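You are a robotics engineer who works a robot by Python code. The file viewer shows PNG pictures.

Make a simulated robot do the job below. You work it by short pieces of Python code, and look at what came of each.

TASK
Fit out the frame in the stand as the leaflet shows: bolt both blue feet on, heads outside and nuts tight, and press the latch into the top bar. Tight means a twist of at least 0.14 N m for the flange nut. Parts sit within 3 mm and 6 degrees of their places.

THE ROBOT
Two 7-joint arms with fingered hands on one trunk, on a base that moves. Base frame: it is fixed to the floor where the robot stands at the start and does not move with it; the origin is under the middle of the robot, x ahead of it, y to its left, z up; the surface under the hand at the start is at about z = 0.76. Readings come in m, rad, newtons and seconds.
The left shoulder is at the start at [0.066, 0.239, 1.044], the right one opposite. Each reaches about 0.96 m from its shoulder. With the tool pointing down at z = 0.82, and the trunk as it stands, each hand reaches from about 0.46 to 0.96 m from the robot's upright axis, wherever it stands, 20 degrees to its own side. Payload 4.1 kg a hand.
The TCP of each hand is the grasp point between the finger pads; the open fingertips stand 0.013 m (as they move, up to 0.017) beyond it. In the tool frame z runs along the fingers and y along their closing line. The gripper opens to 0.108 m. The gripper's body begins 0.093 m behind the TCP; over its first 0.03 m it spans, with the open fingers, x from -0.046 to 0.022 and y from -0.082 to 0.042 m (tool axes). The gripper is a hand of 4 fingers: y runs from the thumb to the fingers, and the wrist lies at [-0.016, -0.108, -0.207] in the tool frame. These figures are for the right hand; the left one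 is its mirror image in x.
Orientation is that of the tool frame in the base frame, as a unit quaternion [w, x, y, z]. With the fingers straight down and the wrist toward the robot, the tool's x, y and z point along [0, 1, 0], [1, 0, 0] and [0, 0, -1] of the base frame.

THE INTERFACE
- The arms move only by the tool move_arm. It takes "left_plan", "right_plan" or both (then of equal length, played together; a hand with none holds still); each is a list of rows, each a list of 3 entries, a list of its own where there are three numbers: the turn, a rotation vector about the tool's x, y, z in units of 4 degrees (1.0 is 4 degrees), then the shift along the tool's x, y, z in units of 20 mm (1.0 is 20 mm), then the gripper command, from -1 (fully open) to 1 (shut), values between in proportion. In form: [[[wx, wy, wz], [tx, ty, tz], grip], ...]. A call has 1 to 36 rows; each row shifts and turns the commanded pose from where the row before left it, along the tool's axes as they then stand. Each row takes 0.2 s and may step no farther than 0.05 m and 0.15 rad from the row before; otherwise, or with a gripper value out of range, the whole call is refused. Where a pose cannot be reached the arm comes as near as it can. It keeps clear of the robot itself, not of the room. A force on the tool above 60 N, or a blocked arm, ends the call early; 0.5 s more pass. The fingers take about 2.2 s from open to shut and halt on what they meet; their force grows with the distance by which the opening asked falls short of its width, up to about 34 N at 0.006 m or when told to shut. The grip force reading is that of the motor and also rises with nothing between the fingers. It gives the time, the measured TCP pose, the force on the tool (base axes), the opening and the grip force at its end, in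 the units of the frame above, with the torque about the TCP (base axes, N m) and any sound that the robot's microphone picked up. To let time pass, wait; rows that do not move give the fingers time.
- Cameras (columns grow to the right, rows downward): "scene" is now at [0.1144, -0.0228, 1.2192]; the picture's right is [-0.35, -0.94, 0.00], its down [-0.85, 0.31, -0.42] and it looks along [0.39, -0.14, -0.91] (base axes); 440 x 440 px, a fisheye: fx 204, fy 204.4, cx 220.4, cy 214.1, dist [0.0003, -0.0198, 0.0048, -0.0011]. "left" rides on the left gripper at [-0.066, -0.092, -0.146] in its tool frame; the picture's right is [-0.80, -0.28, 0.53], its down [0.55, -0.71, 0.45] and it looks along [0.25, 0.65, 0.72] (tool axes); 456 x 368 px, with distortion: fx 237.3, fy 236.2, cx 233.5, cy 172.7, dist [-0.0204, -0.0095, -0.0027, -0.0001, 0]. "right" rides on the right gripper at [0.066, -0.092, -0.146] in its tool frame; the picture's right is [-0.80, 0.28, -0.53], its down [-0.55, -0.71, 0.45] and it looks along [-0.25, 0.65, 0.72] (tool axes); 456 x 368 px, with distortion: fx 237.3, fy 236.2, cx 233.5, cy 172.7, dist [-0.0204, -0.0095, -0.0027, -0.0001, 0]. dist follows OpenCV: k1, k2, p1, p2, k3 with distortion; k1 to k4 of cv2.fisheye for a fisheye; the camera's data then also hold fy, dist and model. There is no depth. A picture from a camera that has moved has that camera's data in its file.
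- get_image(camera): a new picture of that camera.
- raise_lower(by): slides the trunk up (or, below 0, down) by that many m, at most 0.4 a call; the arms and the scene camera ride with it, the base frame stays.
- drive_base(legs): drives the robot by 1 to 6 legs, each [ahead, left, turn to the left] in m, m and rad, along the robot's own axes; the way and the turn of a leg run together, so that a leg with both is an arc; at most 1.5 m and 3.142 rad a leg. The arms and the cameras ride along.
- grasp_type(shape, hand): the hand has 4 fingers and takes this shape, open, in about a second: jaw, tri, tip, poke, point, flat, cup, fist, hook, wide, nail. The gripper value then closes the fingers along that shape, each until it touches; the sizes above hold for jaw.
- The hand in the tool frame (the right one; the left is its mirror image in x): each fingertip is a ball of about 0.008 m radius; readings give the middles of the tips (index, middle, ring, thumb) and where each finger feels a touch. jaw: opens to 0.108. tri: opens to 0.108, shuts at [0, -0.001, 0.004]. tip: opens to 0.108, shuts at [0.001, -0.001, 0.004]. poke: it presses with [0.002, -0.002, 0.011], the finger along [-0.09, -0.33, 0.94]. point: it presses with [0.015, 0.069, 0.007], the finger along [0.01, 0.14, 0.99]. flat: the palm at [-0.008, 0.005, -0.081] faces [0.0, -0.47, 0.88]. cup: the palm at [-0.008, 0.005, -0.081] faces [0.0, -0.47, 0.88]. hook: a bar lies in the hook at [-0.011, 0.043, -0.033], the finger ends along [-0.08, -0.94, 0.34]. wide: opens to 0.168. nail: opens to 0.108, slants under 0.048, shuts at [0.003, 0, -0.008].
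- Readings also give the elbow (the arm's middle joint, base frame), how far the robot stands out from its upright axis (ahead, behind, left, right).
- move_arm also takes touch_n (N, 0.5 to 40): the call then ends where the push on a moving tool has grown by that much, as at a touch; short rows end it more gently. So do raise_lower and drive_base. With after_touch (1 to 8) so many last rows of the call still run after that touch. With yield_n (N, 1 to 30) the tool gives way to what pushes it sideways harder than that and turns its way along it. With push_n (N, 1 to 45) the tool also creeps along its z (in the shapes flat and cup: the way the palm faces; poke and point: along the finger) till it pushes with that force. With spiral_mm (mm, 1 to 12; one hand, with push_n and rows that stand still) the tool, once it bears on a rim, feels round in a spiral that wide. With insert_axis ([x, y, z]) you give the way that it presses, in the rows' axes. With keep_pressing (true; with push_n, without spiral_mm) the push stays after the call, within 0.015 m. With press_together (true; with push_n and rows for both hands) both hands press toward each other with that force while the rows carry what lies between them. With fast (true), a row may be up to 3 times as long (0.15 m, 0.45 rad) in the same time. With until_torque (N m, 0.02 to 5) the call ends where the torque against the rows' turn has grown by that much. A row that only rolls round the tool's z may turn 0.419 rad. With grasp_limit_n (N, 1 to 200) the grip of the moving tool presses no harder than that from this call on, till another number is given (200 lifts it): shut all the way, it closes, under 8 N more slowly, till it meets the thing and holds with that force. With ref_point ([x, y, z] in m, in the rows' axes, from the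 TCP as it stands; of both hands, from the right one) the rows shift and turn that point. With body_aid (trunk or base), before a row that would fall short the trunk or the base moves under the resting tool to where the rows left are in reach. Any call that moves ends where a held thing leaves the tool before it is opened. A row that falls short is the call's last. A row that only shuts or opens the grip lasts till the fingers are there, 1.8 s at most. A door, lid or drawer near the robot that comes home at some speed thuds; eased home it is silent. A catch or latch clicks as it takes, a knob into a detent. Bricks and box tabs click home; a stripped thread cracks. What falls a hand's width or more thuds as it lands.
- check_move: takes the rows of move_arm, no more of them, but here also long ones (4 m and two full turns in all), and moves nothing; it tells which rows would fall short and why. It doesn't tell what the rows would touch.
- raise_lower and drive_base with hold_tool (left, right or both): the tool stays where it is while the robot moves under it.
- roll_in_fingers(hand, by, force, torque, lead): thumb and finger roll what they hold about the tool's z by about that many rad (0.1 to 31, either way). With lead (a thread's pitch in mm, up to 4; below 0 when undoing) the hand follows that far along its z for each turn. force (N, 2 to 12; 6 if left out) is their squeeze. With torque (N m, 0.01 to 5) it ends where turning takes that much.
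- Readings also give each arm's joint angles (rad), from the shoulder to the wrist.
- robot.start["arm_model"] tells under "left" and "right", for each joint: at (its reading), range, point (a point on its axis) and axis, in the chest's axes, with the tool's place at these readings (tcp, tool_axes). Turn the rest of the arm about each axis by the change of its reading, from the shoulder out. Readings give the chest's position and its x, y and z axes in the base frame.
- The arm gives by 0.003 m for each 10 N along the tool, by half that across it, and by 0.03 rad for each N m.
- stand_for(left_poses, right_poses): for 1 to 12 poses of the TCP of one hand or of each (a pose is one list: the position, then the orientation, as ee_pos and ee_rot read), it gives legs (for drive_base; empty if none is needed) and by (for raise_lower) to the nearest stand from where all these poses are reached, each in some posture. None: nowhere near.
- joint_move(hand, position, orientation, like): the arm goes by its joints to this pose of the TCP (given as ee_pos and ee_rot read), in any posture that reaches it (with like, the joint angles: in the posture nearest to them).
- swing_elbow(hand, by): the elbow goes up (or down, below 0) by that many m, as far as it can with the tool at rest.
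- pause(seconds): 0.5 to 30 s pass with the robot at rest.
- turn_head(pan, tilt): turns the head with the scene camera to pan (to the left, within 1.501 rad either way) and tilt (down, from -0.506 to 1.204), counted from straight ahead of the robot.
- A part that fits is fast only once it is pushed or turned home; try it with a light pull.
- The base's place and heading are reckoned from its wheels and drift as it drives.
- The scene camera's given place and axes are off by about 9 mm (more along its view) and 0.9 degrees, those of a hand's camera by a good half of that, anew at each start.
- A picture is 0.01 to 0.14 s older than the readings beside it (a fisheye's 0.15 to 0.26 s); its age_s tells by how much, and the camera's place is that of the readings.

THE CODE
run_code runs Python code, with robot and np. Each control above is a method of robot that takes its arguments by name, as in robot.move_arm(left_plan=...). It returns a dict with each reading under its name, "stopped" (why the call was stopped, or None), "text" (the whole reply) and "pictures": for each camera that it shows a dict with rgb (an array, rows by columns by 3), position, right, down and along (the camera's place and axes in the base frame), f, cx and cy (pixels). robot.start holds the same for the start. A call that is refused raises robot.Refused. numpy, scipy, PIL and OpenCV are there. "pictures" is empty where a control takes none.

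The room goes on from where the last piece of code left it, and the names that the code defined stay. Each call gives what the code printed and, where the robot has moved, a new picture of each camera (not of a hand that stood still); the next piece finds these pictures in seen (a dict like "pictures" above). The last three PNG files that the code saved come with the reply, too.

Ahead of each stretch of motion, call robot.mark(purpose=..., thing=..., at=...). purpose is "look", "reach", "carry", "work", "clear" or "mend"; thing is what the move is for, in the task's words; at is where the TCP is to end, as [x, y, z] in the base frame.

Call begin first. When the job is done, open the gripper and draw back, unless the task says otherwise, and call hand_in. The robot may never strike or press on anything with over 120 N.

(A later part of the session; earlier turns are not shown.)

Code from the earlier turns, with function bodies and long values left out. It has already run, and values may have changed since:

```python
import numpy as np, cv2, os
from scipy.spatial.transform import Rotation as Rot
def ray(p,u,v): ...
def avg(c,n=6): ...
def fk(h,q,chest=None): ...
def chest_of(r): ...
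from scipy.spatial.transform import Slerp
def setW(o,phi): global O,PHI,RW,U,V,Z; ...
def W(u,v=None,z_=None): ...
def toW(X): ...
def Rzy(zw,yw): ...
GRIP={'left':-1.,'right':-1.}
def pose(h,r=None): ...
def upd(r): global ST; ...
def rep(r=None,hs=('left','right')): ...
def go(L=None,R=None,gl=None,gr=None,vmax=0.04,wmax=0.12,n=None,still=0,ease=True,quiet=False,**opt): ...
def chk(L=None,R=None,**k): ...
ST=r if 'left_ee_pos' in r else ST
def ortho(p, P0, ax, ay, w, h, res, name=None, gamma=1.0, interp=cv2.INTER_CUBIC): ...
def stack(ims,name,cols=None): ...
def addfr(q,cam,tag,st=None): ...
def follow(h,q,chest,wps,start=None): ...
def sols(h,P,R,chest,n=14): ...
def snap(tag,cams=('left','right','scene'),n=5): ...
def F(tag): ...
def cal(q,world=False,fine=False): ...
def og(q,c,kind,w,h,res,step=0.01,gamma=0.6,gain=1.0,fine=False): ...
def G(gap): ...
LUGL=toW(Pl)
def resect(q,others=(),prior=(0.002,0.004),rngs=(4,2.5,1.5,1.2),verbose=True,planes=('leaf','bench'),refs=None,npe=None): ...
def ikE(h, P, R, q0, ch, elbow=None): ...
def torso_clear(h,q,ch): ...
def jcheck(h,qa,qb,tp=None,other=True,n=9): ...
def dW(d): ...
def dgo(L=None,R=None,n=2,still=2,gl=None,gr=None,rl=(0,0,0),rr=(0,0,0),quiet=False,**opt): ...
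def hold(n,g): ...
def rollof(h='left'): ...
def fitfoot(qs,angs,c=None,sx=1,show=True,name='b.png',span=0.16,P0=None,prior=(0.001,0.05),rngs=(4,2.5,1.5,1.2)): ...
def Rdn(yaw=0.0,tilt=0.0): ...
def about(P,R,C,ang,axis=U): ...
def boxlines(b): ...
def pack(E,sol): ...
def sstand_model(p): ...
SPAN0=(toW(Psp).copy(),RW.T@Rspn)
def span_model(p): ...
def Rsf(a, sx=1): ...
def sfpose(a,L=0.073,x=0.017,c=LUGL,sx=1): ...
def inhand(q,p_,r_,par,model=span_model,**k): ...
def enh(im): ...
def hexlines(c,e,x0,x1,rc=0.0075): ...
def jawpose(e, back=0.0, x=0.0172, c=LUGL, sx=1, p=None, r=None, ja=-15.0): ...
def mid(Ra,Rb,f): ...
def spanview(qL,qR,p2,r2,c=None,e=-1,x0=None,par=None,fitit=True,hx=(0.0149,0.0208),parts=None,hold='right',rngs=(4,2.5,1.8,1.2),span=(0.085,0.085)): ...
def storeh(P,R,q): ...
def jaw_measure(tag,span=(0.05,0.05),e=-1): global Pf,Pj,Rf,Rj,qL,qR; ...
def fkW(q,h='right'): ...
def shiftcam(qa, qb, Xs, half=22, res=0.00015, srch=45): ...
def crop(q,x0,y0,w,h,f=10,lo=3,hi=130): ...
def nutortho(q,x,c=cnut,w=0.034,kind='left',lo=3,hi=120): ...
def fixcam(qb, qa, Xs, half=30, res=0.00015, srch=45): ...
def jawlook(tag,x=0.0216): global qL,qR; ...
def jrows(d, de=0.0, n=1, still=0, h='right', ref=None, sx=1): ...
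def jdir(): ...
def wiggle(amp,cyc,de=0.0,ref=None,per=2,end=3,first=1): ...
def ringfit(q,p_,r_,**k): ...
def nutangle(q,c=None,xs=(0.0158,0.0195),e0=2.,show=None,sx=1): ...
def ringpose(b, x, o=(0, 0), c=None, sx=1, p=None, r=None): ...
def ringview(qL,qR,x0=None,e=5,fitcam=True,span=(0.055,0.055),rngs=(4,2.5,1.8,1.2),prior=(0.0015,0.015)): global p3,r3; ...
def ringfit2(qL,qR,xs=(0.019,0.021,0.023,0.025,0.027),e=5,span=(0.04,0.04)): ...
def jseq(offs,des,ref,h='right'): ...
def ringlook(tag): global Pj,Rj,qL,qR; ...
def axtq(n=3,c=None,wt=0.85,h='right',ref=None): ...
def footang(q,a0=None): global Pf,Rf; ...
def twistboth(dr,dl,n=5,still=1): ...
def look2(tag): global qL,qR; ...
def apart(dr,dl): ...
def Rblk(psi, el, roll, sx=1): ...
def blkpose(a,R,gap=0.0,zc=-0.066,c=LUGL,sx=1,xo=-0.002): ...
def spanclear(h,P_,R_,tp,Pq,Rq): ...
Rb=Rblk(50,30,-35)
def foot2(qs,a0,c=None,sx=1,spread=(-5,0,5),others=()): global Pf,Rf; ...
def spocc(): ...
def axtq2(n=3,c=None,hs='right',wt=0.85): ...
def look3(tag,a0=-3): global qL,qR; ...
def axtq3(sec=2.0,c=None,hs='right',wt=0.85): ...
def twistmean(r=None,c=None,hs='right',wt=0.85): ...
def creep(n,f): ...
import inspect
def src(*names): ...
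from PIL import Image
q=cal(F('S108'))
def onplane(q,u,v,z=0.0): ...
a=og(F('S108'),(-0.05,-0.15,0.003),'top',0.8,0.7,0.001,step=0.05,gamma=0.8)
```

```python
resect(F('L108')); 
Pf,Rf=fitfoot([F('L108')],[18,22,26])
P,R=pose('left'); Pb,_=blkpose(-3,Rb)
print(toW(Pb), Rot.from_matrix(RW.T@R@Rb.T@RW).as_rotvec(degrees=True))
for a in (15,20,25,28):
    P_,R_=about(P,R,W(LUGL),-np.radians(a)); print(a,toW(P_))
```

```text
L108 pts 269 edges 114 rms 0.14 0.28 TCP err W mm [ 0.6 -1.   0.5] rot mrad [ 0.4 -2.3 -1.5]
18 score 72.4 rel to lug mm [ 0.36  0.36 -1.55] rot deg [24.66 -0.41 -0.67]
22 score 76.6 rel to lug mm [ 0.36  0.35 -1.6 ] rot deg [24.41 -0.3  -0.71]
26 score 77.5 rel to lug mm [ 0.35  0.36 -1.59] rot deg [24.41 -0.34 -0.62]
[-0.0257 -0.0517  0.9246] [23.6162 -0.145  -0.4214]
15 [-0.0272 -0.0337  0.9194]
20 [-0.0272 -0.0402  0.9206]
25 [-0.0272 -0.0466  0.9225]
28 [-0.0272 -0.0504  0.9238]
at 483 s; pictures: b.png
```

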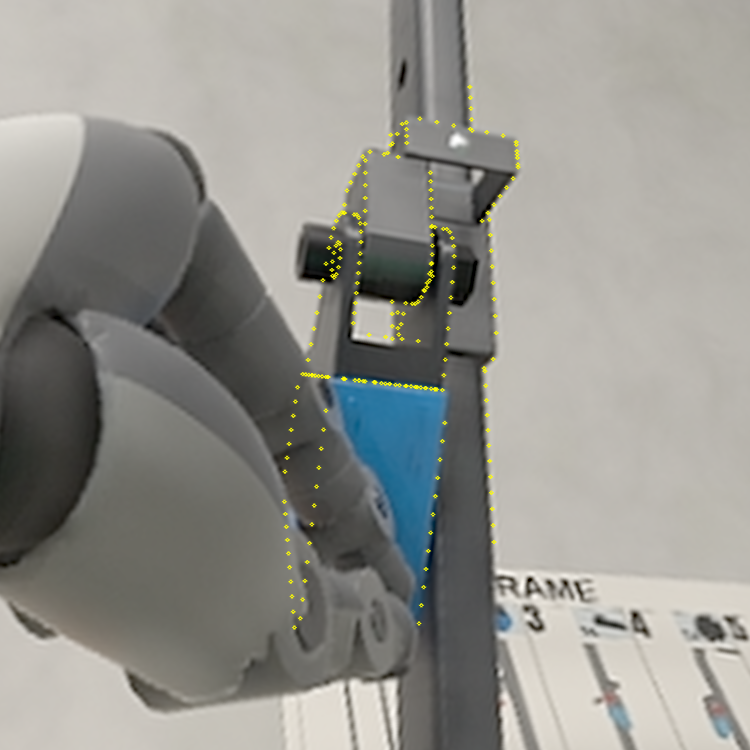

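```python
print(toW(SPAN0[0]),(RW.T@SPAN0[1]).round(2)); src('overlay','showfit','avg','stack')
q=addfr(avg('scene',16),'scene','S109')
a=ortho(cal(q),W(-0.04,-0.123,0.003),U,V,0.22,0.16,0.00025,gamma=1.0,interp=cv2.INTER_LANCZOS4)
a=np.array(a,float); g=a.mean(2); m=np.median(g); Image.fromarray(np.clip(128+(g-m)*3.0,0,255).astype('uint8')).save('/tmp/a.png')
```

```text
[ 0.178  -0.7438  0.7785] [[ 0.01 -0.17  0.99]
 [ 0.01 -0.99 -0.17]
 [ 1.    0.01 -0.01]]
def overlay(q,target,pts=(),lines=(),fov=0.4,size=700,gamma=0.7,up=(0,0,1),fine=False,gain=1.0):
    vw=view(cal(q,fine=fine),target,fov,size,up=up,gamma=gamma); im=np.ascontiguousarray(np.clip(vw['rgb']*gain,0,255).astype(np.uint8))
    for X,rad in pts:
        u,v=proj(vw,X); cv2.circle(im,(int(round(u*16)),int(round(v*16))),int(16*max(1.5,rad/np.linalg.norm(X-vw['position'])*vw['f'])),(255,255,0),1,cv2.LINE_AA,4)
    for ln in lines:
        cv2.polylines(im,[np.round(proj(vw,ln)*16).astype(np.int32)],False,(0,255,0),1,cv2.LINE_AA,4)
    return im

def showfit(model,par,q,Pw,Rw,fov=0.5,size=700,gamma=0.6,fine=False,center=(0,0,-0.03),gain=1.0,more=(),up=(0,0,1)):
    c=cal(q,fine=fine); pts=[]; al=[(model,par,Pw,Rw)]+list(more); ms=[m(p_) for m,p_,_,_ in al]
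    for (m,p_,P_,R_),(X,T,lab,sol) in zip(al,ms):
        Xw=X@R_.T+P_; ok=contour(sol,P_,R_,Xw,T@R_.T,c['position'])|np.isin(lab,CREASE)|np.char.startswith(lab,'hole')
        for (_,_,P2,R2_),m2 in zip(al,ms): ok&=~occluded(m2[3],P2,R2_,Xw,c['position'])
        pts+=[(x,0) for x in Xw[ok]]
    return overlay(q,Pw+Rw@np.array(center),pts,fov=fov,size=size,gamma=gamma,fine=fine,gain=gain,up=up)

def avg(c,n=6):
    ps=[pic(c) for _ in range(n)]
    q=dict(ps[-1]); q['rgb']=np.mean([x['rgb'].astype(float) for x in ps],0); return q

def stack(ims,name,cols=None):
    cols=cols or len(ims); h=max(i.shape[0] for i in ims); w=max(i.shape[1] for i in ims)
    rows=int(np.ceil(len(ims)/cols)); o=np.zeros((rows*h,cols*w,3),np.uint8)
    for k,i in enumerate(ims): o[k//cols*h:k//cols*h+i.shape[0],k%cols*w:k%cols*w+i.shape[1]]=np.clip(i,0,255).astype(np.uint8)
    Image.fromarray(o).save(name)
at 483 s; pictures: a.png
```

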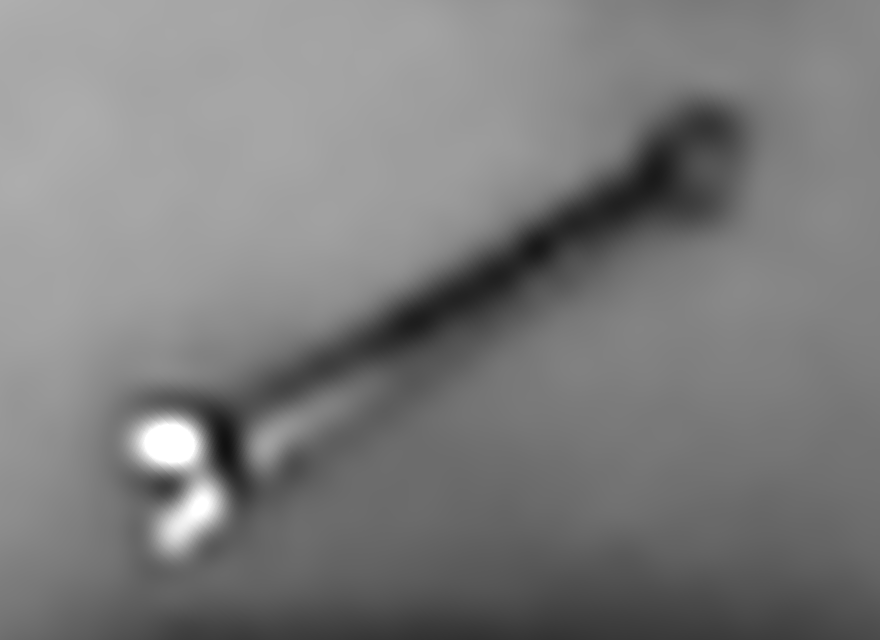

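```python
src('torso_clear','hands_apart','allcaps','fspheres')
SF=np.array([-0.042,-0.124,0.0]); RF=Rdn(31,0)
print(robot.stand_for(right_poses=[list(W(SF+[0,0,0.004]))+list(np.roll(Rot.from_matrix(RF).as_quat(),1)),list(W(SF+[0,0,0.12]))+list(np.roll(Rot.from_matrix(RF).as_quat(),1))])['text'])
c0=chest_of(ST)
for dz in (-0.45,-0.52,-0.6,-0.67):
    ch=(c0[0]+[0,0,dz],c0[1]); s=sols('right',W(SF+[0,0,0.004]),RF,ch,10)
    print(dz,[(x[1],x[4],x[5],round(torso_clear('right',x[4],ch),3)) for x in s[:2]])
```

```text
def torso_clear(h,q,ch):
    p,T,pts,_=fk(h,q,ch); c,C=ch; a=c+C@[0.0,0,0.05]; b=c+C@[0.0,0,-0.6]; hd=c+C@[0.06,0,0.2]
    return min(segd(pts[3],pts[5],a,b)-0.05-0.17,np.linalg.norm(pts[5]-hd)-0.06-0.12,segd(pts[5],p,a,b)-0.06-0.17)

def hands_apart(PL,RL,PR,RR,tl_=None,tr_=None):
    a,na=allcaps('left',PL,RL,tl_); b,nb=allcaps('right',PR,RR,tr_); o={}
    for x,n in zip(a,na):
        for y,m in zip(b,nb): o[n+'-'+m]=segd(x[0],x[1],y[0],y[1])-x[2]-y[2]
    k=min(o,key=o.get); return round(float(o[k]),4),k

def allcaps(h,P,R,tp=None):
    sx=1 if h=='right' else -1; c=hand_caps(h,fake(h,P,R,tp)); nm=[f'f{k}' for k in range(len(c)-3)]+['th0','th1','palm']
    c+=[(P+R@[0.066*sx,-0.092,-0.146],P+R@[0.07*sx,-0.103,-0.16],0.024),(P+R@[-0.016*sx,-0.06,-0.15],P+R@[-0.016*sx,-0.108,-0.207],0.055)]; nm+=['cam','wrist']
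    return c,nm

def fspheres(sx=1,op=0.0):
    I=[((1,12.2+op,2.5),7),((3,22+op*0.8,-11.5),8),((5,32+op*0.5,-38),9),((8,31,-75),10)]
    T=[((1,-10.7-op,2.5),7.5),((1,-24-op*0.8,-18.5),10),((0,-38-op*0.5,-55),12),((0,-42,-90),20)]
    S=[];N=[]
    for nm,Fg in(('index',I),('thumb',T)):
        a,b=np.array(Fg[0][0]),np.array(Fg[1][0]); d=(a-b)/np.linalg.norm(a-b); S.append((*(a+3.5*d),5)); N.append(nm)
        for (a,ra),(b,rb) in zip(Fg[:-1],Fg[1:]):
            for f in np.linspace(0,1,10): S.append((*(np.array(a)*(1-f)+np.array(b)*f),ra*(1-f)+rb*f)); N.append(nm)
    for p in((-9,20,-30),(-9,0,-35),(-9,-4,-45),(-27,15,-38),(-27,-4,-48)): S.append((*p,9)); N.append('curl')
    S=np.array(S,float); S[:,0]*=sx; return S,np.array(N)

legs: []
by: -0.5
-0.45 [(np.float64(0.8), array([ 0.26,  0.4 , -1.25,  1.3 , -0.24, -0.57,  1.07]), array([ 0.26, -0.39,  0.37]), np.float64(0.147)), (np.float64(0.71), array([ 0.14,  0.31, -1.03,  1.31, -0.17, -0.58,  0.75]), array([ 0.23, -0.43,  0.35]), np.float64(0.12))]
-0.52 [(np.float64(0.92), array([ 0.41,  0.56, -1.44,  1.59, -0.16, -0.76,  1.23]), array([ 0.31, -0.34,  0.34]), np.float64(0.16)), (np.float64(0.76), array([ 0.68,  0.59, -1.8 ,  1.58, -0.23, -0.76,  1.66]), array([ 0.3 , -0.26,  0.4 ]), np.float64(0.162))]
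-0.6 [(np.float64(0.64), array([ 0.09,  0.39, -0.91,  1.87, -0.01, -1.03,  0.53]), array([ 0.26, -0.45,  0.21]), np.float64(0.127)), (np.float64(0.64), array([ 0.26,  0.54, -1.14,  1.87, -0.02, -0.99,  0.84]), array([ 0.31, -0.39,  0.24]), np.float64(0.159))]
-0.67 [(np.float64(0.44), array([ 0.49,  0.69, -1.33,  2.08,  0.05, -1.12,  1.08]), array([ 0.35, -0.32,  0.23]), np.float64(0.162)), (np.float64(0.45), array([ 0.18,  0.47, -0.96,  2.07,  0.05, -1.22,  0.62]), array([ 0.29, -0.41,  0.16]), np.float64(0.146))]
at 483 s; pictures: scene
```

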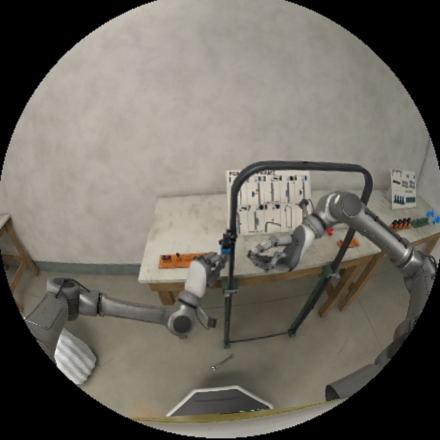

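```python
P,R=pose('left'); wl=[about(P,R,W(LUGL),-np.radians(a)) for a in (7,14,20,25)]
PR,RR=pose('right')
Rmid=Rzy([-0.85,0.35,-0.4],[0.0,0.35,-0.3])  # placeholder, not used
wr=[(W(0.10,-0.17,1.0),RR)]
print(follow('right',np.array(ST['right_joint angles']),chest_of(ST),wr))
robot.mark(purpose='clear',thing='left foot',at=wl[-1][0].tolist())
r=go(L=wl,R=wr,n=12,still=2)
snap('110',('left','right'),4); resect(F('L110'))
Pf,Rf=fitfoot([F('L110')],[-4,0,4])
```

```text
[(array([ 0.22,  1.34, -0.14,  2.33,  2.27, -1.21,  2.55]), np.float64(0.0), (np.float64(0.075), 'wr-top'), (array([ 0.51, -0.42,  1.09]), array([ 0.31, -0.15,  1.11])))]
t 487.2 stopped: None
  left W [-0.0262 -0.0486  0.9222] z [ 0.67   0.543 -0.506] y [-0.057  0.718  0.694] F [0.3 0.4 1. ] T [ 0.01 -0.    0.02] gap 0.0004 gf 10.2 q [0.904, 0.651, -1.616, 2.035, -0.85, -1.164, 2.396]
  right W [ 0.0984 -0.1715  1.0028] z [-1.     0.002 -0.001] y [-0.    -0.35  -0.937] F [ 1.  -0.2 -0.5] T [ 0.02  0.01 -0.01] gap 0.0 gf 11.2 q [0.227, 1.347, -0.136, 2.337, 2.271, -1.204, 2.566]
  * left_mean force [-0.07, 0.13, -0.14]
  * right_mean force [-0.05, 0.14, 0.02]
  * left joints allow a turn about the tool's z of [3.491, -1.745]
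  * right joints allow a turn about the tool's z of [1.047, -0.524]
L110 pts 396 edges 156 rms 0.15 0.25 TCP err W mm [-0.5  0.9  0.2] rot mrad [-0.9 -0.6 -1.6]
-4 score 69.8 rel to lug mm [ 0.43 -0.12 -1.51] rot deg [-0.32 -0.26 -1.02]
0 score 70.8 rel to lug mm [ 0.43 -0.12 -1.51] rot deg [-0.29 -0.26 -1.01]
4 score 70.8 rel to lug mm [ 0.44 -0.13 -1.5 ] rot deg [-0.25 -0.27 -1.04]
at 487 s; pictures: scene, right, left, b.png
```

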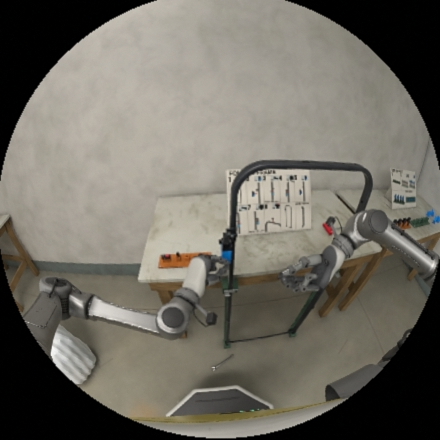

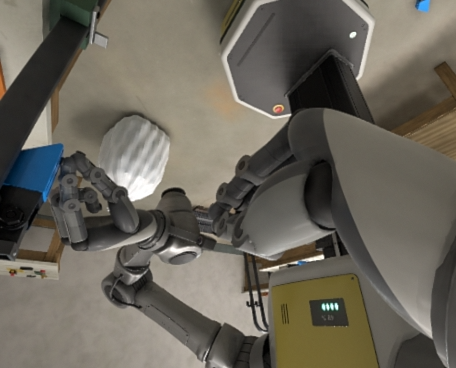

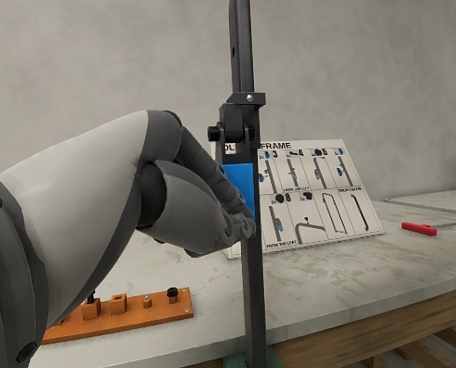

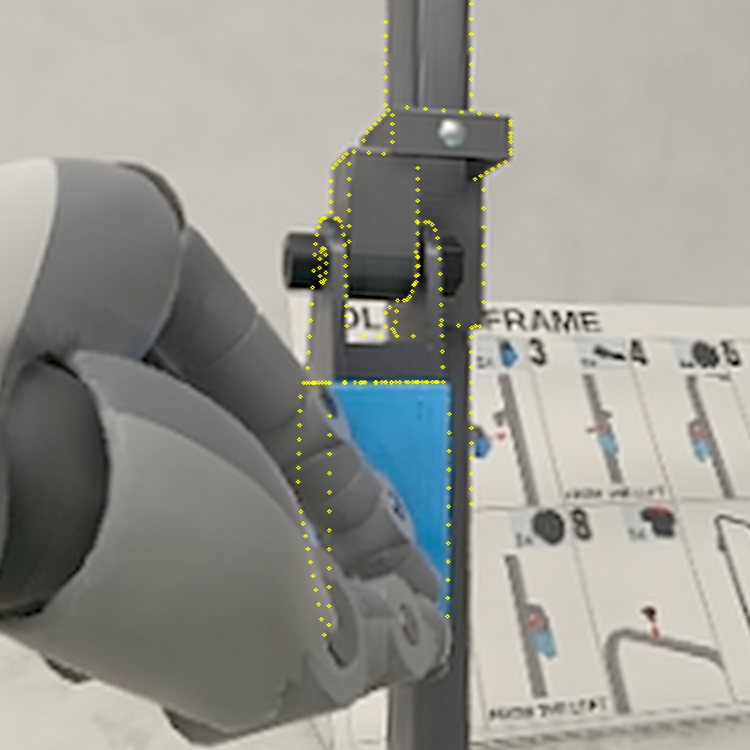

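```python
ch=chest_of(ST); qR=np.array(ST['right_joint angles']); qL=np.array(ST['left_joint angles'])
P,R=pose('left'); PR,RR=pose('right')
wl=[about(P,R,W(LUGL),-np.radians(4)),about(P,R,W(LUGL),-np.radians(9)),(W(-0.09,-0.13,0.925),R),(W(-0.2,-0.2,0.93),R)]
print(follow('left',qL,ch,wl))
H=(W(-0.015,-0.17,0.68),RF)
print('turn deg',np.degrees(rollof(RR,RF)) if False else Rot.from_matrix(RR.T@RF).as_rotvec(degrees=True))
for x in follow('right',qR,ch,[(W(0.10,-0.22,0.93),mid((PR,RR),H,0.35)[1] if False else Slerp([0,1],Rot.from_matrix([RR,RF]))(0.35).as_matrix()),(W(0.05,-0.21,0.78),Slerp([0,1],Rot.from_matrix([RR,RF]))(0.75).as_matrix()),H]): print(x)
for f in (0.2,0.35,0.5,0.75): print((RW.T@Slerp([0,1],Rot.from_matrix([RR,RF]))(f).as_matrix()).T.round(2).tolist())
```

```text
[(array([ 0.91,  0.66, -1.61,  2.08, -0.76, -1.18,  2.37]), np.float64(0.0), (np.float64(0.064), 'wr-lugL'), (array([-0.5 , -0.21,  0.99]), array([-0.17, -0.23,  0.96]))), (array([ 0.92,  0.66, -1.6 ,  2.14, -0.65, -1.19,  2.34]), np.float64(0.0), (np.float64(0.066), 'wr-lugL'), (array([-0.5 , -0.21,  1.  ]), array([-0.17, -0.24,  0.98]))), (array([ 0.78,  0.81, -1.7 ,  2.27, -1.01, -1.25,  2.35]), np.float64(0.0), (np.float64(0.1), 'wr-lugL'), (array([-0.56, -0.26,  0.98]), array([-0.23, -0.31,  0.95]))), (array([ 0.65,  1.18, -1.8 ,  2.42, -1.32, -1.19,  2.55]), np.float64(0.0), (np.float64(0.196), 'wr-lugL'), (array([-0.66, -0.35,  1.05]), array([-0.34, -0.38,  0.95])))]
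turn deg [ -71.0299  -85.651  -105.1346]
(array([ 0.29,  1.26, -0.29,  2.5 ,  1.78, -1.4 ,  2.01]), np.float64(0.0), (np.float64(0.118), 'wr-top'), (array([ 0.5 , -0.4 ,  1.06]), array([ 0.25, -0.17,  1.1 ])))
(array([ 0.03,  0.45, -0.5 ,  2.5 ,  0.5 , -1.85,  0.91]), np.float64(0.01), (np.float64(0.127), 'wr-lugL'), (array([ 0.3 , -0.46,  0.82]), array([ 0.13, -0.23,  1.  ])))
(array([ 0.02,  0.48, -0.9 ,  2.19,  0.  , -1.24,  0.53]), np.float64(0.0), (np.float64(0.095), 'wr-clampL'), (array([ 0.3 , -0.48,  0.82]), array([ 0.05, -0.25,  0.89])))
[[-0.33, 0.94, -0.02], [0.18, 0.05, -0.98], [-0.93, -0.32, -0.19]]
[[-0.58, 0.8, 0.18], [0.22, 0.36, -0.91], [-0.79, -0.48, -0.38]]
[[-0.79, 0.54, 0.3], [0.16, 0.65, -0.75], [-0.6, -0.54, -0.59]]
[[-0.96, -0.02, 0.28], [-0.12, 0.92, -0.37], [-0.25, -0.39, -0.89]]
at 487 s; pictures: none, as the robot has not moved
```

```python
qH=ikE('right',H[0],H[1],[0.3,0.6,-1.1,2.1,0,-1.1,0.8],ch,W(0.4,-0.38,0.88)); print(qH.round(2))
jcheck('right',qR,qH)
def jwps(h,qa,qb,end,n=6,ch=None):
    ch=ch or chest_of(ST); p0,T0,_,_=fk(h,qa,ch); P0,R0=pose(h); p1,T1,_,_=fk(h,qb,ch); o=[]
    for f in np.linspace(0,1,n+1)[1:]:
        p,T,_,_=fk(h,np.array(qa)+(np.array(qb)-np.array(qa))*f,ch)
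        o.append((p+(1-f)*(P0-p0)+f*(end[0]-p1),T))
    o[-1]=end; return o
wr=jwps('right',qR,qH,H)
for x in follow('right',qR,ch,wr): print(x)
wl[-1]=(W(-0.22,-0.17,0.93),R)
chk(L=wl,R=wr)
```

```text
[ 0.32  0.73 -1.26  2.2  -0.02 -1.17  1.  ]
0.0 [ 0.098 -0.172  1.004] [-1.  0. -0.] (0.1443, 'f1-footL') (np.float64(0.119), 'wr-top') 0.221 (0.1399, 'cam-f3')
0.12 [ 0.101 -0.155  0.94 ] [-0.99 -0.09 -0.1 ] (0.1327, 'f1-footL') (np.float64(0.137), 'wr-top') 0.237 (0.1268, 'th0-f1')
0.25 [ 0.099 -0.147  0.878] [-0.95 -0.2  -0.23] (0.1293, 'f1-footL') (np.float64(0.156), 'wr-lugR') 0.244 (0.1268, 'th1-f1')
0.38 [ 0.093 -0.145  0.821] [-0.87 -0.3  -0.38] (0.1023, 'f1-clampL') (np.float64(0.145), 'wr-clampL') 0.244 (0.1455, 'th1-f1')
0.5 [ 0.082 -0.147  0.771] [-0.74 -0.38 -0.55] (0.0817, 'f0-clampL') (np.float64(0.109), 'wr-clampL') 0.238 (0.124, 'th1-cam')
0.62 [ 0.067 -0.151  0.73 ] [-0.56 -0.41 -0.72] (0.0636, 'f0-clampL') (np.float64(0.079), 'wr-clampL') 0.229 (0.0993, 'th0-cam')
0.75 [ 0.047 -0.156  0.7  ] [-0.36 -0.36 -0.86] (0.0478, 'palm-clampL') (np.float64(0.063), 'wr-clampL') 0.217 (0.0867, 'cam-cam')
0.88 [ 0.02  -0.162  0.683] [-0.16 -0.22 -0.96] (0.0444, 'palm-clampL') (np.float64(0.068), 'wr-clampL') 0.181 (0.0764, 'cam-cam')
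1.0 [-0.015 -0.17   0.68 ] [-0.  0. -1.] (0.0692, 'f4-clampL') (np.float64(0.095), 'wr-clampL') 0.128 (0.0716, 'cam-wrist')
(array([ 0.24,  1.23, -0.31,  2.31,  1.88, -1.21,  2.31]), np.float64(0.0), (np.float64(0.125), 'wr-top'), (array([ 0.5 , -0.41,  1.04]), array([ 0.29, -0.14,  1.05])))
(array([ 0.25,  1.12, -0.49,  2.29,  1.5 , -1.22,  2.04]), np.float64(0.0), (np.float64(0.153), 'wr-lugR'), (array([ 0.48, -0.4 ,  1.  ]), array([ 0.26, -0.14,  1.  ])))
(array([ 0.26,  1.02, -0.68,  2.27,  1.12, -1.21,  1.77]), np.float64(0.0), (np.float64(0.108), 'wr-clampL'), (array([ 0.46, -0.4 ,  0.97]), array([ 0.22, -0.15,  0.96])))
(array([ 0.28,  0.93, -0.88,  2.24,  0.74, -1.19,  1.51]), np.float64(0.0), (np.float64(0.072), 'wr-clampL'), (array([ 0.43, -0.39,  0.94]), array([ 0.17, -0.17,  0.93])))
(array([ 0.31,  0.84, -1.08,  2.22,  0.36, -1.17,  1.27]), np.float64(0.0), (np.float64(0.063), 'wr-clampL'), (array([ 0.4 , -0.38,  0.91]), array([ 0.11, -0.2 ,  0.9 ])))
(array([ 0.35,  0.75, -1.29,  2.2 , -0.03, -1.16,  1.03]), np.float64(0.0), (np.float64(0.07), 'wr-clampL'), (array([ 0.37, -0.37,  0.89]), array([ 0.05, -0.25,  0.89])))
25 rows: every row is in reach
at 491 s; pictures: scene
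```

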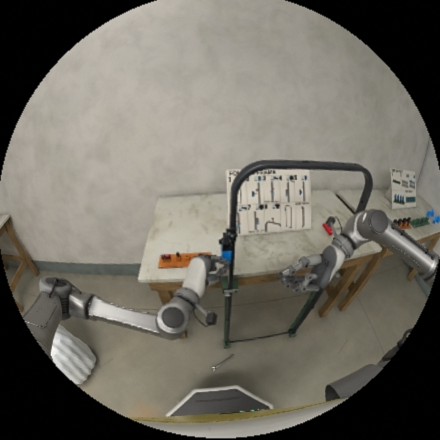

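```python
wr2=[(p+dW([0,-0.02*np.sin(np.pi*(k+1)/len(wr)),0]),T) for k,(p,T) in enumerate(wr)]
robot.mark(purpose='mend',thing='spanner',at=W(SF+[0,0,0.004]).tolist())
r=go(L=wl,R=wr2,n=25,still=1)
snap('111',('left','right'),5); resect(F('L111'))
Pf,Rf=fitfoot([F('L111')],[-6,-3,0],span=0.2)
```

```text
t 497.8 stopped: None
  left W [-0.22   -0.1684  0.931 ] z [ 0.67   0.542 -0.507] y [-0.056  0.717  0.694] F [-0.6  0.4  0.6] T [-0.01 -0.03  0.  ] gap 0.0004 gf 10.0 q [0.703, 1.246, -1.758, 2.365, -1.3, -1.112, 2.67]
  right W [-0.0128 -0.1714  0.6793] z [ 0.    -0.002 -1.   ] y [-0.517  0.856 -0.002] F [-0.5 -1.4  0.5] T [0.   0.02 0.  ] gap 0.0 gf 10.6 q [0.332, 0.75, -1.278, 2.201, -0.024, -1.154, 1.012]
  * left joints allow a turn about the tool's z of [3.665, -0.349]
  * right joints allow a turn about the tool's z of [1.571, -1.571]
L111 pts 296 edges 177 rms 0.12 0.22 TCP err W mm [-0.2  0.3 -0.1] rot mrad [-3.5 -1.1 -0. ]
-6 score 112.3 rel to lug mm [ 0.41 -0.42 -1.09] rot deg [-5.   -1.1  -1.91]
-3 score 111.6 rel to lug mm [ 0.41 -0.42 -1.08] rot deg [-4.89 -1.19 -1.9 ]
0 score 110.9 rel to lug mm [ 0.41 -0.42 -1.09] rot deg [-4.93 -1.15 -1.85]
at 498 s; pictures: scene, right, left, b.png
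```

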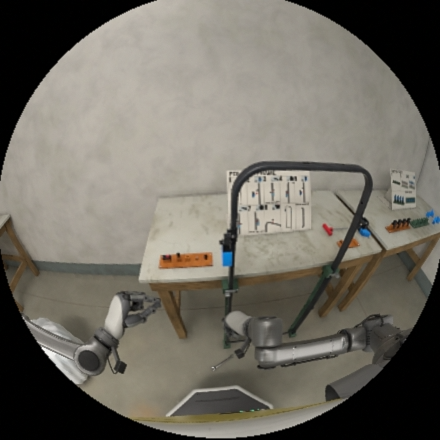

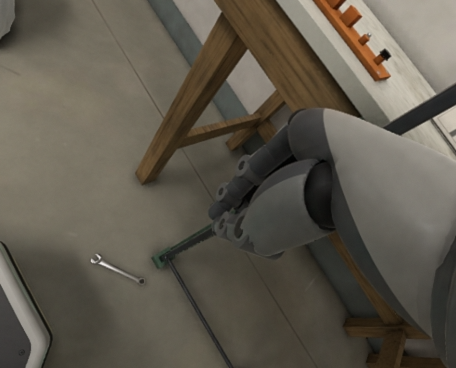

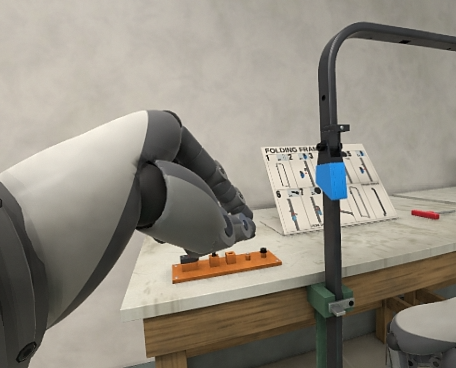

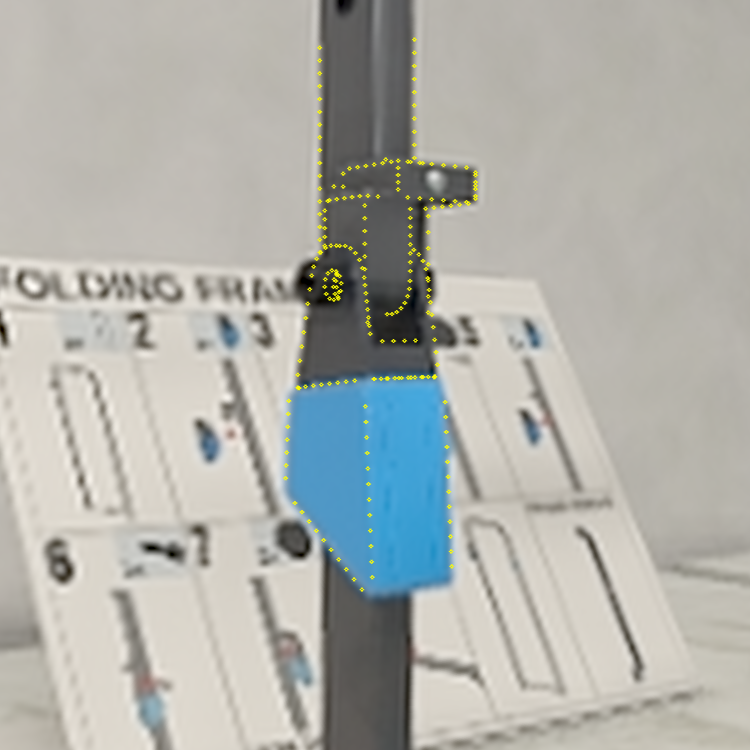

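```python
robot.mark(purpose='mend',thing='spanner',at=W(SF+[0,0,0.004]).tolist())
r=upd(robot.grasp_type(shape='nail',hand='right')); GRIP['right']=-1
r=upd(robot.raise_lower(by=-0.4)); print(r['stopped'])
r=upd(robot.raise_lower(by=-0.11)); rep(r); print(r['chest position'],r['right_fingertips'])
snap('112',('right','scene'),6)
ims=[]
for t in ('R111','R112'):
    a=og(F(t),(-0.042,-0.124,0.004),'top',0.22,0.16,0.0003,step=0.02,gamma=0.8); ims.append(np.array(a))
stack(ims,'/tmp/a.png')
```

```text
None
t 506.0 stopped: None
  left W [-0.2188 -0.1677  0.4215] z [ 0.671  0.541 -0.507] y [-0.057  0.719  0.692] F [ 0.5  0.4 -0.7] T [ 0.01 -0.03  0.01] gap 0.0004 gf 10.0 q [0.712, 1.246, -1.763, 2.363, -1.299, -1.112, 2.677]
  right W [-0.0123 -0.1712  0.17  ] z [ 0.    -0.002 -1.   ] y [-0.517  0.856 -0.002] F [-0.   0.5 -0.1] T [0.01 0.01 0.  ] gap 0.1033 gf 0.0 q [0.34, 0.754, -1.285, 2.199, -0.023, -1.15, 1.023]
[0.3961, 0.2285, 0.6623] [[0.0008, 0.0555, 0.005], [-0.0092, -0.0031, -0.0512], [-0.027, -0.0077, -0.0601], [-0.0075, -0.0609, 0.0027]]
at 506 s; pictures: scene, right, left, a.png
```

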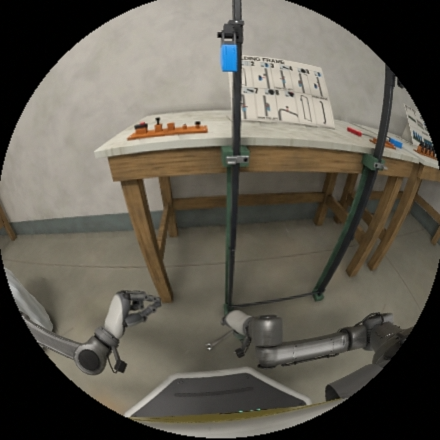

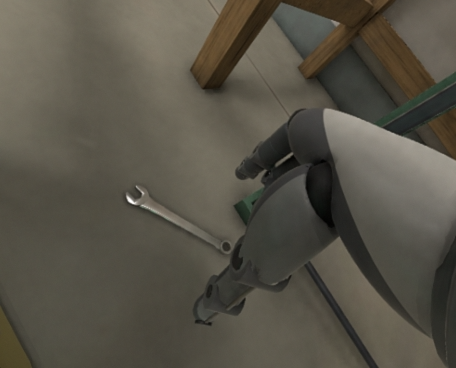

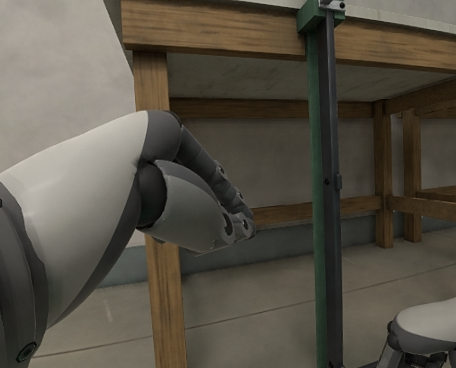

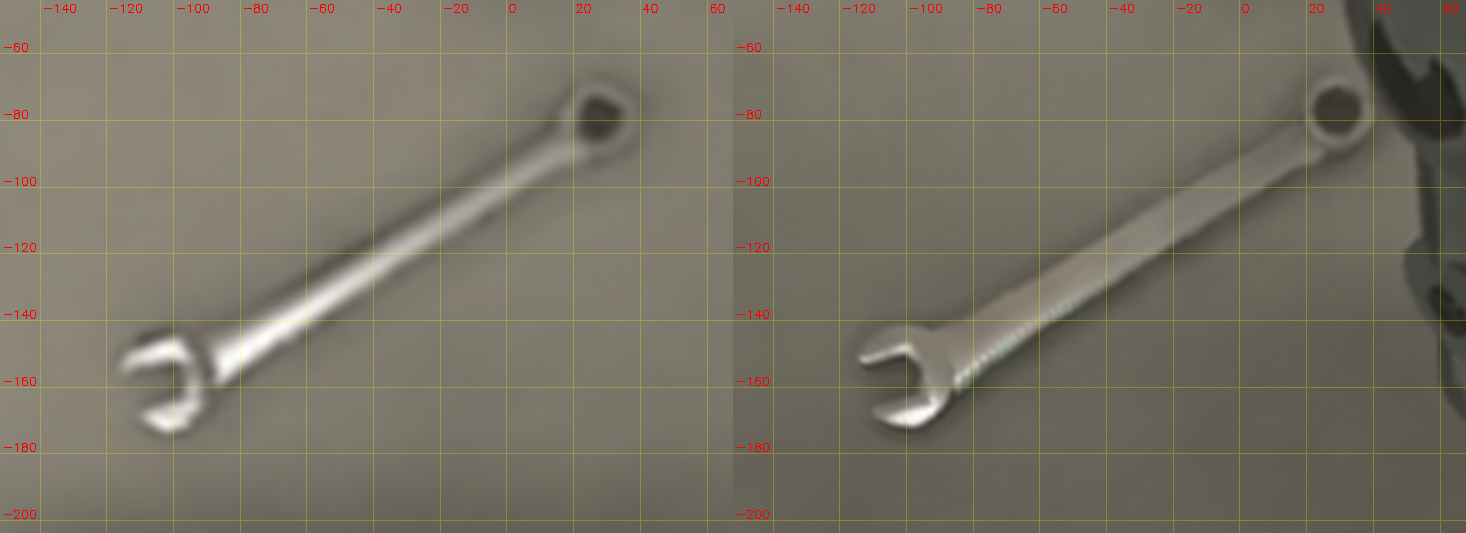

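```python
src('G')
SF=np.array([-0.0379,-0.1186,0.0]); RF=Rdn(31.7,0); refR=np.array([0.0022,0.0003,0])
robot.mark(purpose='mend',thing='spanner',at=W(SF+[0,0,0.004]).tolist())
Pn=W(SF+[0,0,0.032])-RF@refR
r=go(R=[(Pn+dW([0.004,-0.008,0.05]),RF),(Pn,RF)],gr=G(0.026),n=9,still=3,vmax=0.03); print(r['right_fingertips'])
snap('113',('right',),6)
q=F('R113'); Image.fromarray(np.clip(crop(q,100,100,240,220,f=4,lo=3,hi=200),0,255).astype('uint8')).save('/tmp/a.png')
a=og(q,(-0.042,-0.124,0.006),'top',0.22,0.16,0.0002,step=0.02,gamma=0.8); stack([np.array(a)],'/tmp/b.png')
```

```text
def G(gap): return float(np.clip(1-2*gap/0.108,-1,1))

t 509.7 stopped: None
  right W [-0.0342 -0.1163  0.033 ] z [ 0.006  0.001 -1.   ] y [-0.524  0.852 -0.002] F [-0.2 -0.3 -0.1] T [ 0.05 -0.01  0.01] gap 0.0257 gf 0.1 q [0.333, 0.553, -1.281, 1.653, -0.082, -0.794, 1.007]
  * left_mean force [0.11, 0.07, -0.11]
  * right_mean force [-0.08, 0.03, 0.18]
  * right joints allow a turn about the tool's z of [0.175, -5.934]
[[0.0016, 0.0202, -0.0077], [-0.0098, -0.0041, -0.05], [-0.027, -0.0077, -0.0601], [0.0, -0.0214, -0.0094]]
at 510 s; pictures: scene, right, a.png, b.png
```

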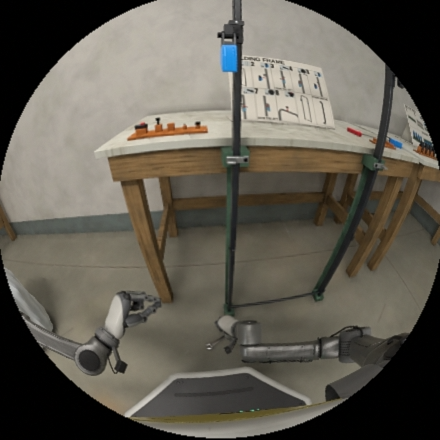

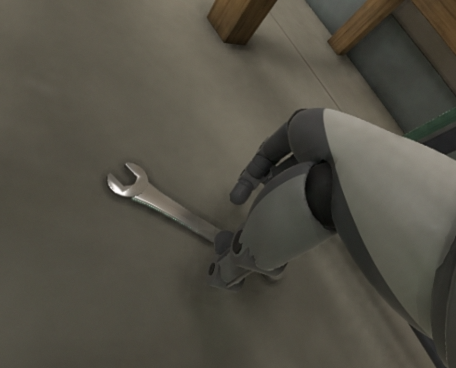

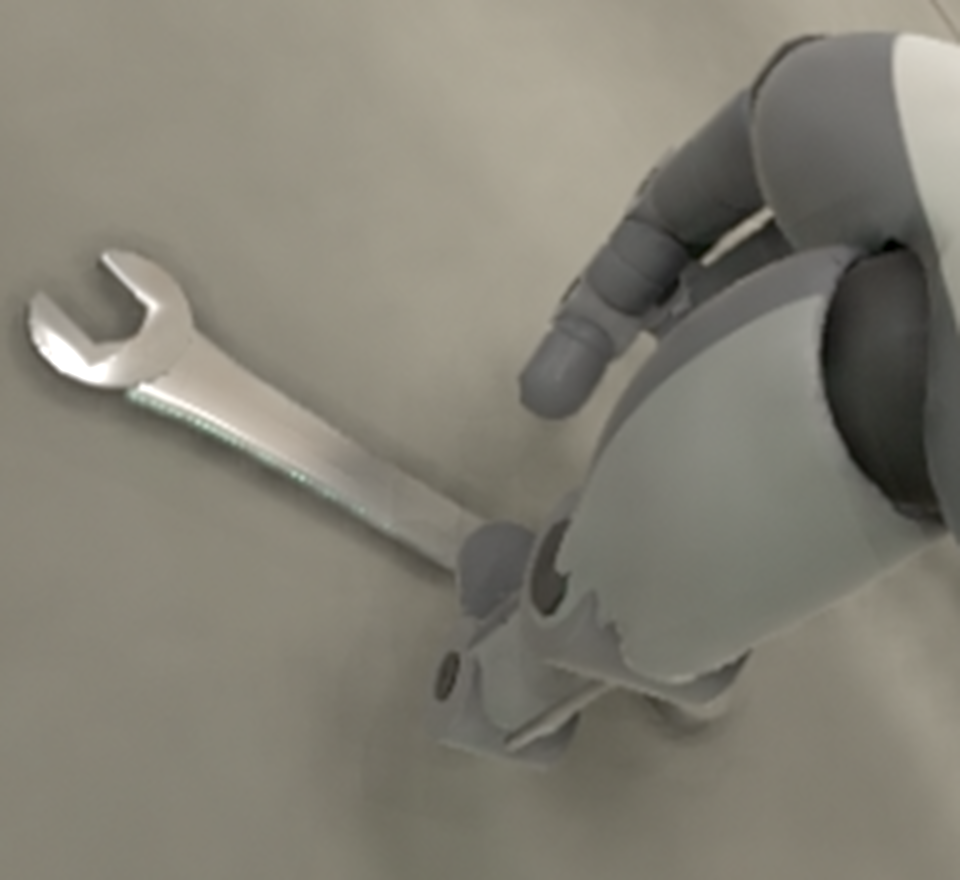

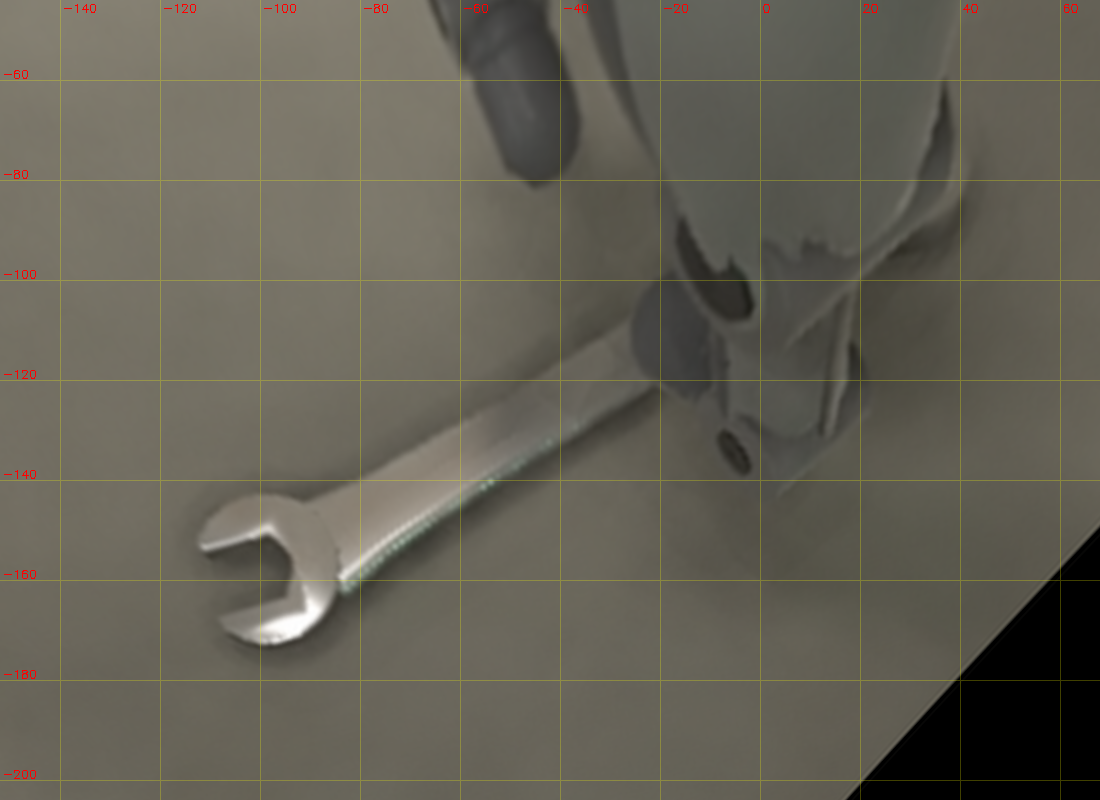

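```python
robot.mark(purpose='mend',thing='spanner',at=W(-0.037,-0.1212,0.002).tolist())
P,R=pose('right')
r=dgo(R=[-0.001,-0.0032,0.0075-toW(P)[2]],n=4,still=0,quiet=True)
r=upd(robot.move_arm(right_plan=hold(5,GRIP['right']),push_n=3)); rep(r,['right']); print(r['right_fingertips'])
snap('114',('right',),6)
q=F('R114'); Image.fromarray(np.clip(crop(q,100,100,240,220,f=4,lo=3,hi=200),0,255).astype('uint8')).save('/tmp/a.png')
```

```text
t 512.5 stopped: None
  right W [-0.0363 -0.1202  0.0018] z [ 0.006  0.001 -1.   ] y [-0.524  0.852 -0.002] F [ 0.8 -0.1 -0.3] T [ 0.02  0.03 -0.01] gap 0.0257 gf 0.0 q [0.316, 0.51, -1.288, 1.543, -0.131, -0.721, 1.035]
  * left_mean force [0.05, -0.09, -0.07]
  * right_mean force [-0.01, -0.01, 0.08]
  * right joints allow a turn about the tool's z of [0.0, -5.934]
[[0.0016, 0.0202, -0.0077], [-0.0098, -0.0041, -0.05], [-0.027, -0.0077, -0.0601], [0.0, -0.0214, -0.0094]]
at 512 s; pictures: scene, right, a.png
```

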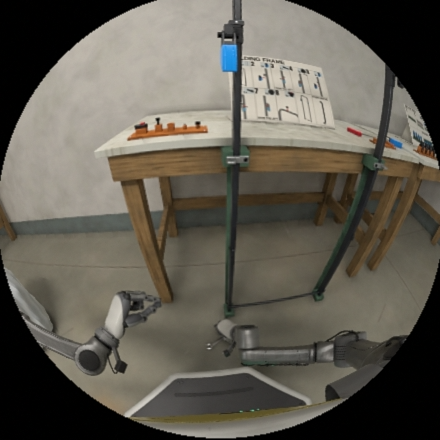

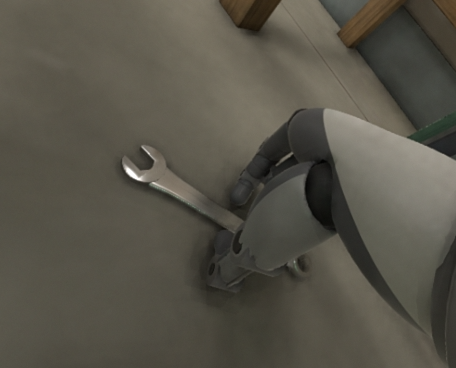

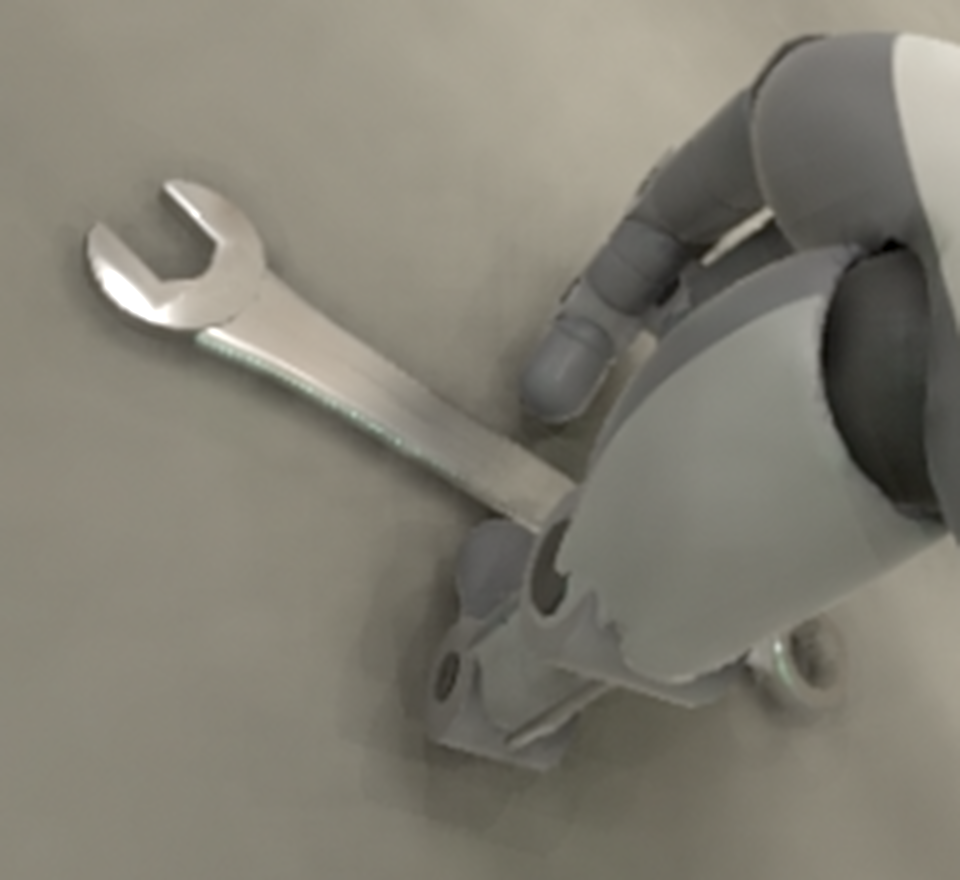

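```python
r=upd(robot.move_arm(right_plan=hold(6,GRIP['right']),push_n=3)); rep(r,['right']); print(r['right_fingertips'])
```

```text
t 514.2 stopped: None
  right W [-0.0378 -0.1199  0.0015] z [ 0.001  0.004 -1.   ] y [-0.523  0.853  0.003] F [ 1.1 -0.8  3.7] T [ 0.05  0.04 -0.04] gap 0.0256 gf 0.1 q [0.312, 0.506, -1.286, 1.536, -0.136, -0.714, 1.035]
  * left_mean force [-0.21, -0.08, -0.08]
  * right_mean force [0.3, -0.08, 2.94]
  * right_touch [[0.0053, 0.017, 0.0003], None, None, None]
  * right joints allow a turn about the tool's z of [0.0, -5.934]
[[0.0016, 0.0202, -0.0077], [-0.0098, -0.0041, -0.05], [-0.027, -0.0077, -0.0601], [0.0, -0.0214, -0.0094]]
at 514 s; pictures: scene
```

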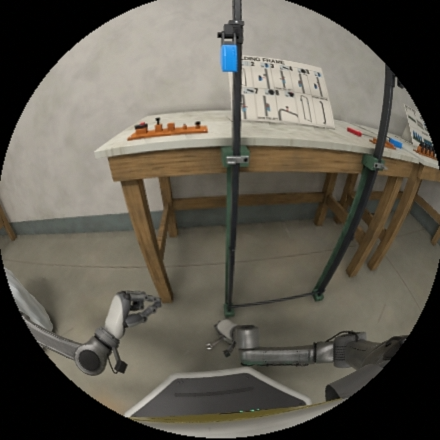

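```python
r=upd(robot.move_arm(right_plan=hold(6,1.0),push_n=3,grasp_limit_n=5)); GRIP['right']=1.0; rep(r,['right']); print(r['right_fingertips'])
snap('115',('right',),6)
q=F('R115'); Image.fromarray(np.clip(crop(q,100,100,240,220,f=4,lo=3,hi=200),0,255).astype('uint8')).save('/tmp/a.png')
```

```text
t 516.5 stopped: None
  right W [-0.0367 -0.1205  0.0008] z [ 0.006  0.001 -1.   ] y [-0.524  0.852 -0.002] F [ 0.9 -1.2  3.2] T [-0.02  0.02 -0.02] gap 0.0094 gf 5.3 q [0.314, 0.508, -1.288, 1.539, -0.133, -0.719, 1.033]
  * left_mean force [-0.2, -0.01, -0.02]
  * right_mean force [0.56, -0.24, 3.04]
  * right_touch [[0.0039, 0.0062, -0.004], None, None, [0.0023, -0.0065, -0.0035]]
  * right joints allow a turn about the tool's z of [0.0, -5.934]
[[0.0032, 0.0118, -0.0078], [-0.0086, -0.0029, -0.0615], [-0.0273, -0.0056, -0.0692], [0.0017, -0.0123, -0.0087]]
at 516 s; pictures: scene, right, a.png
```

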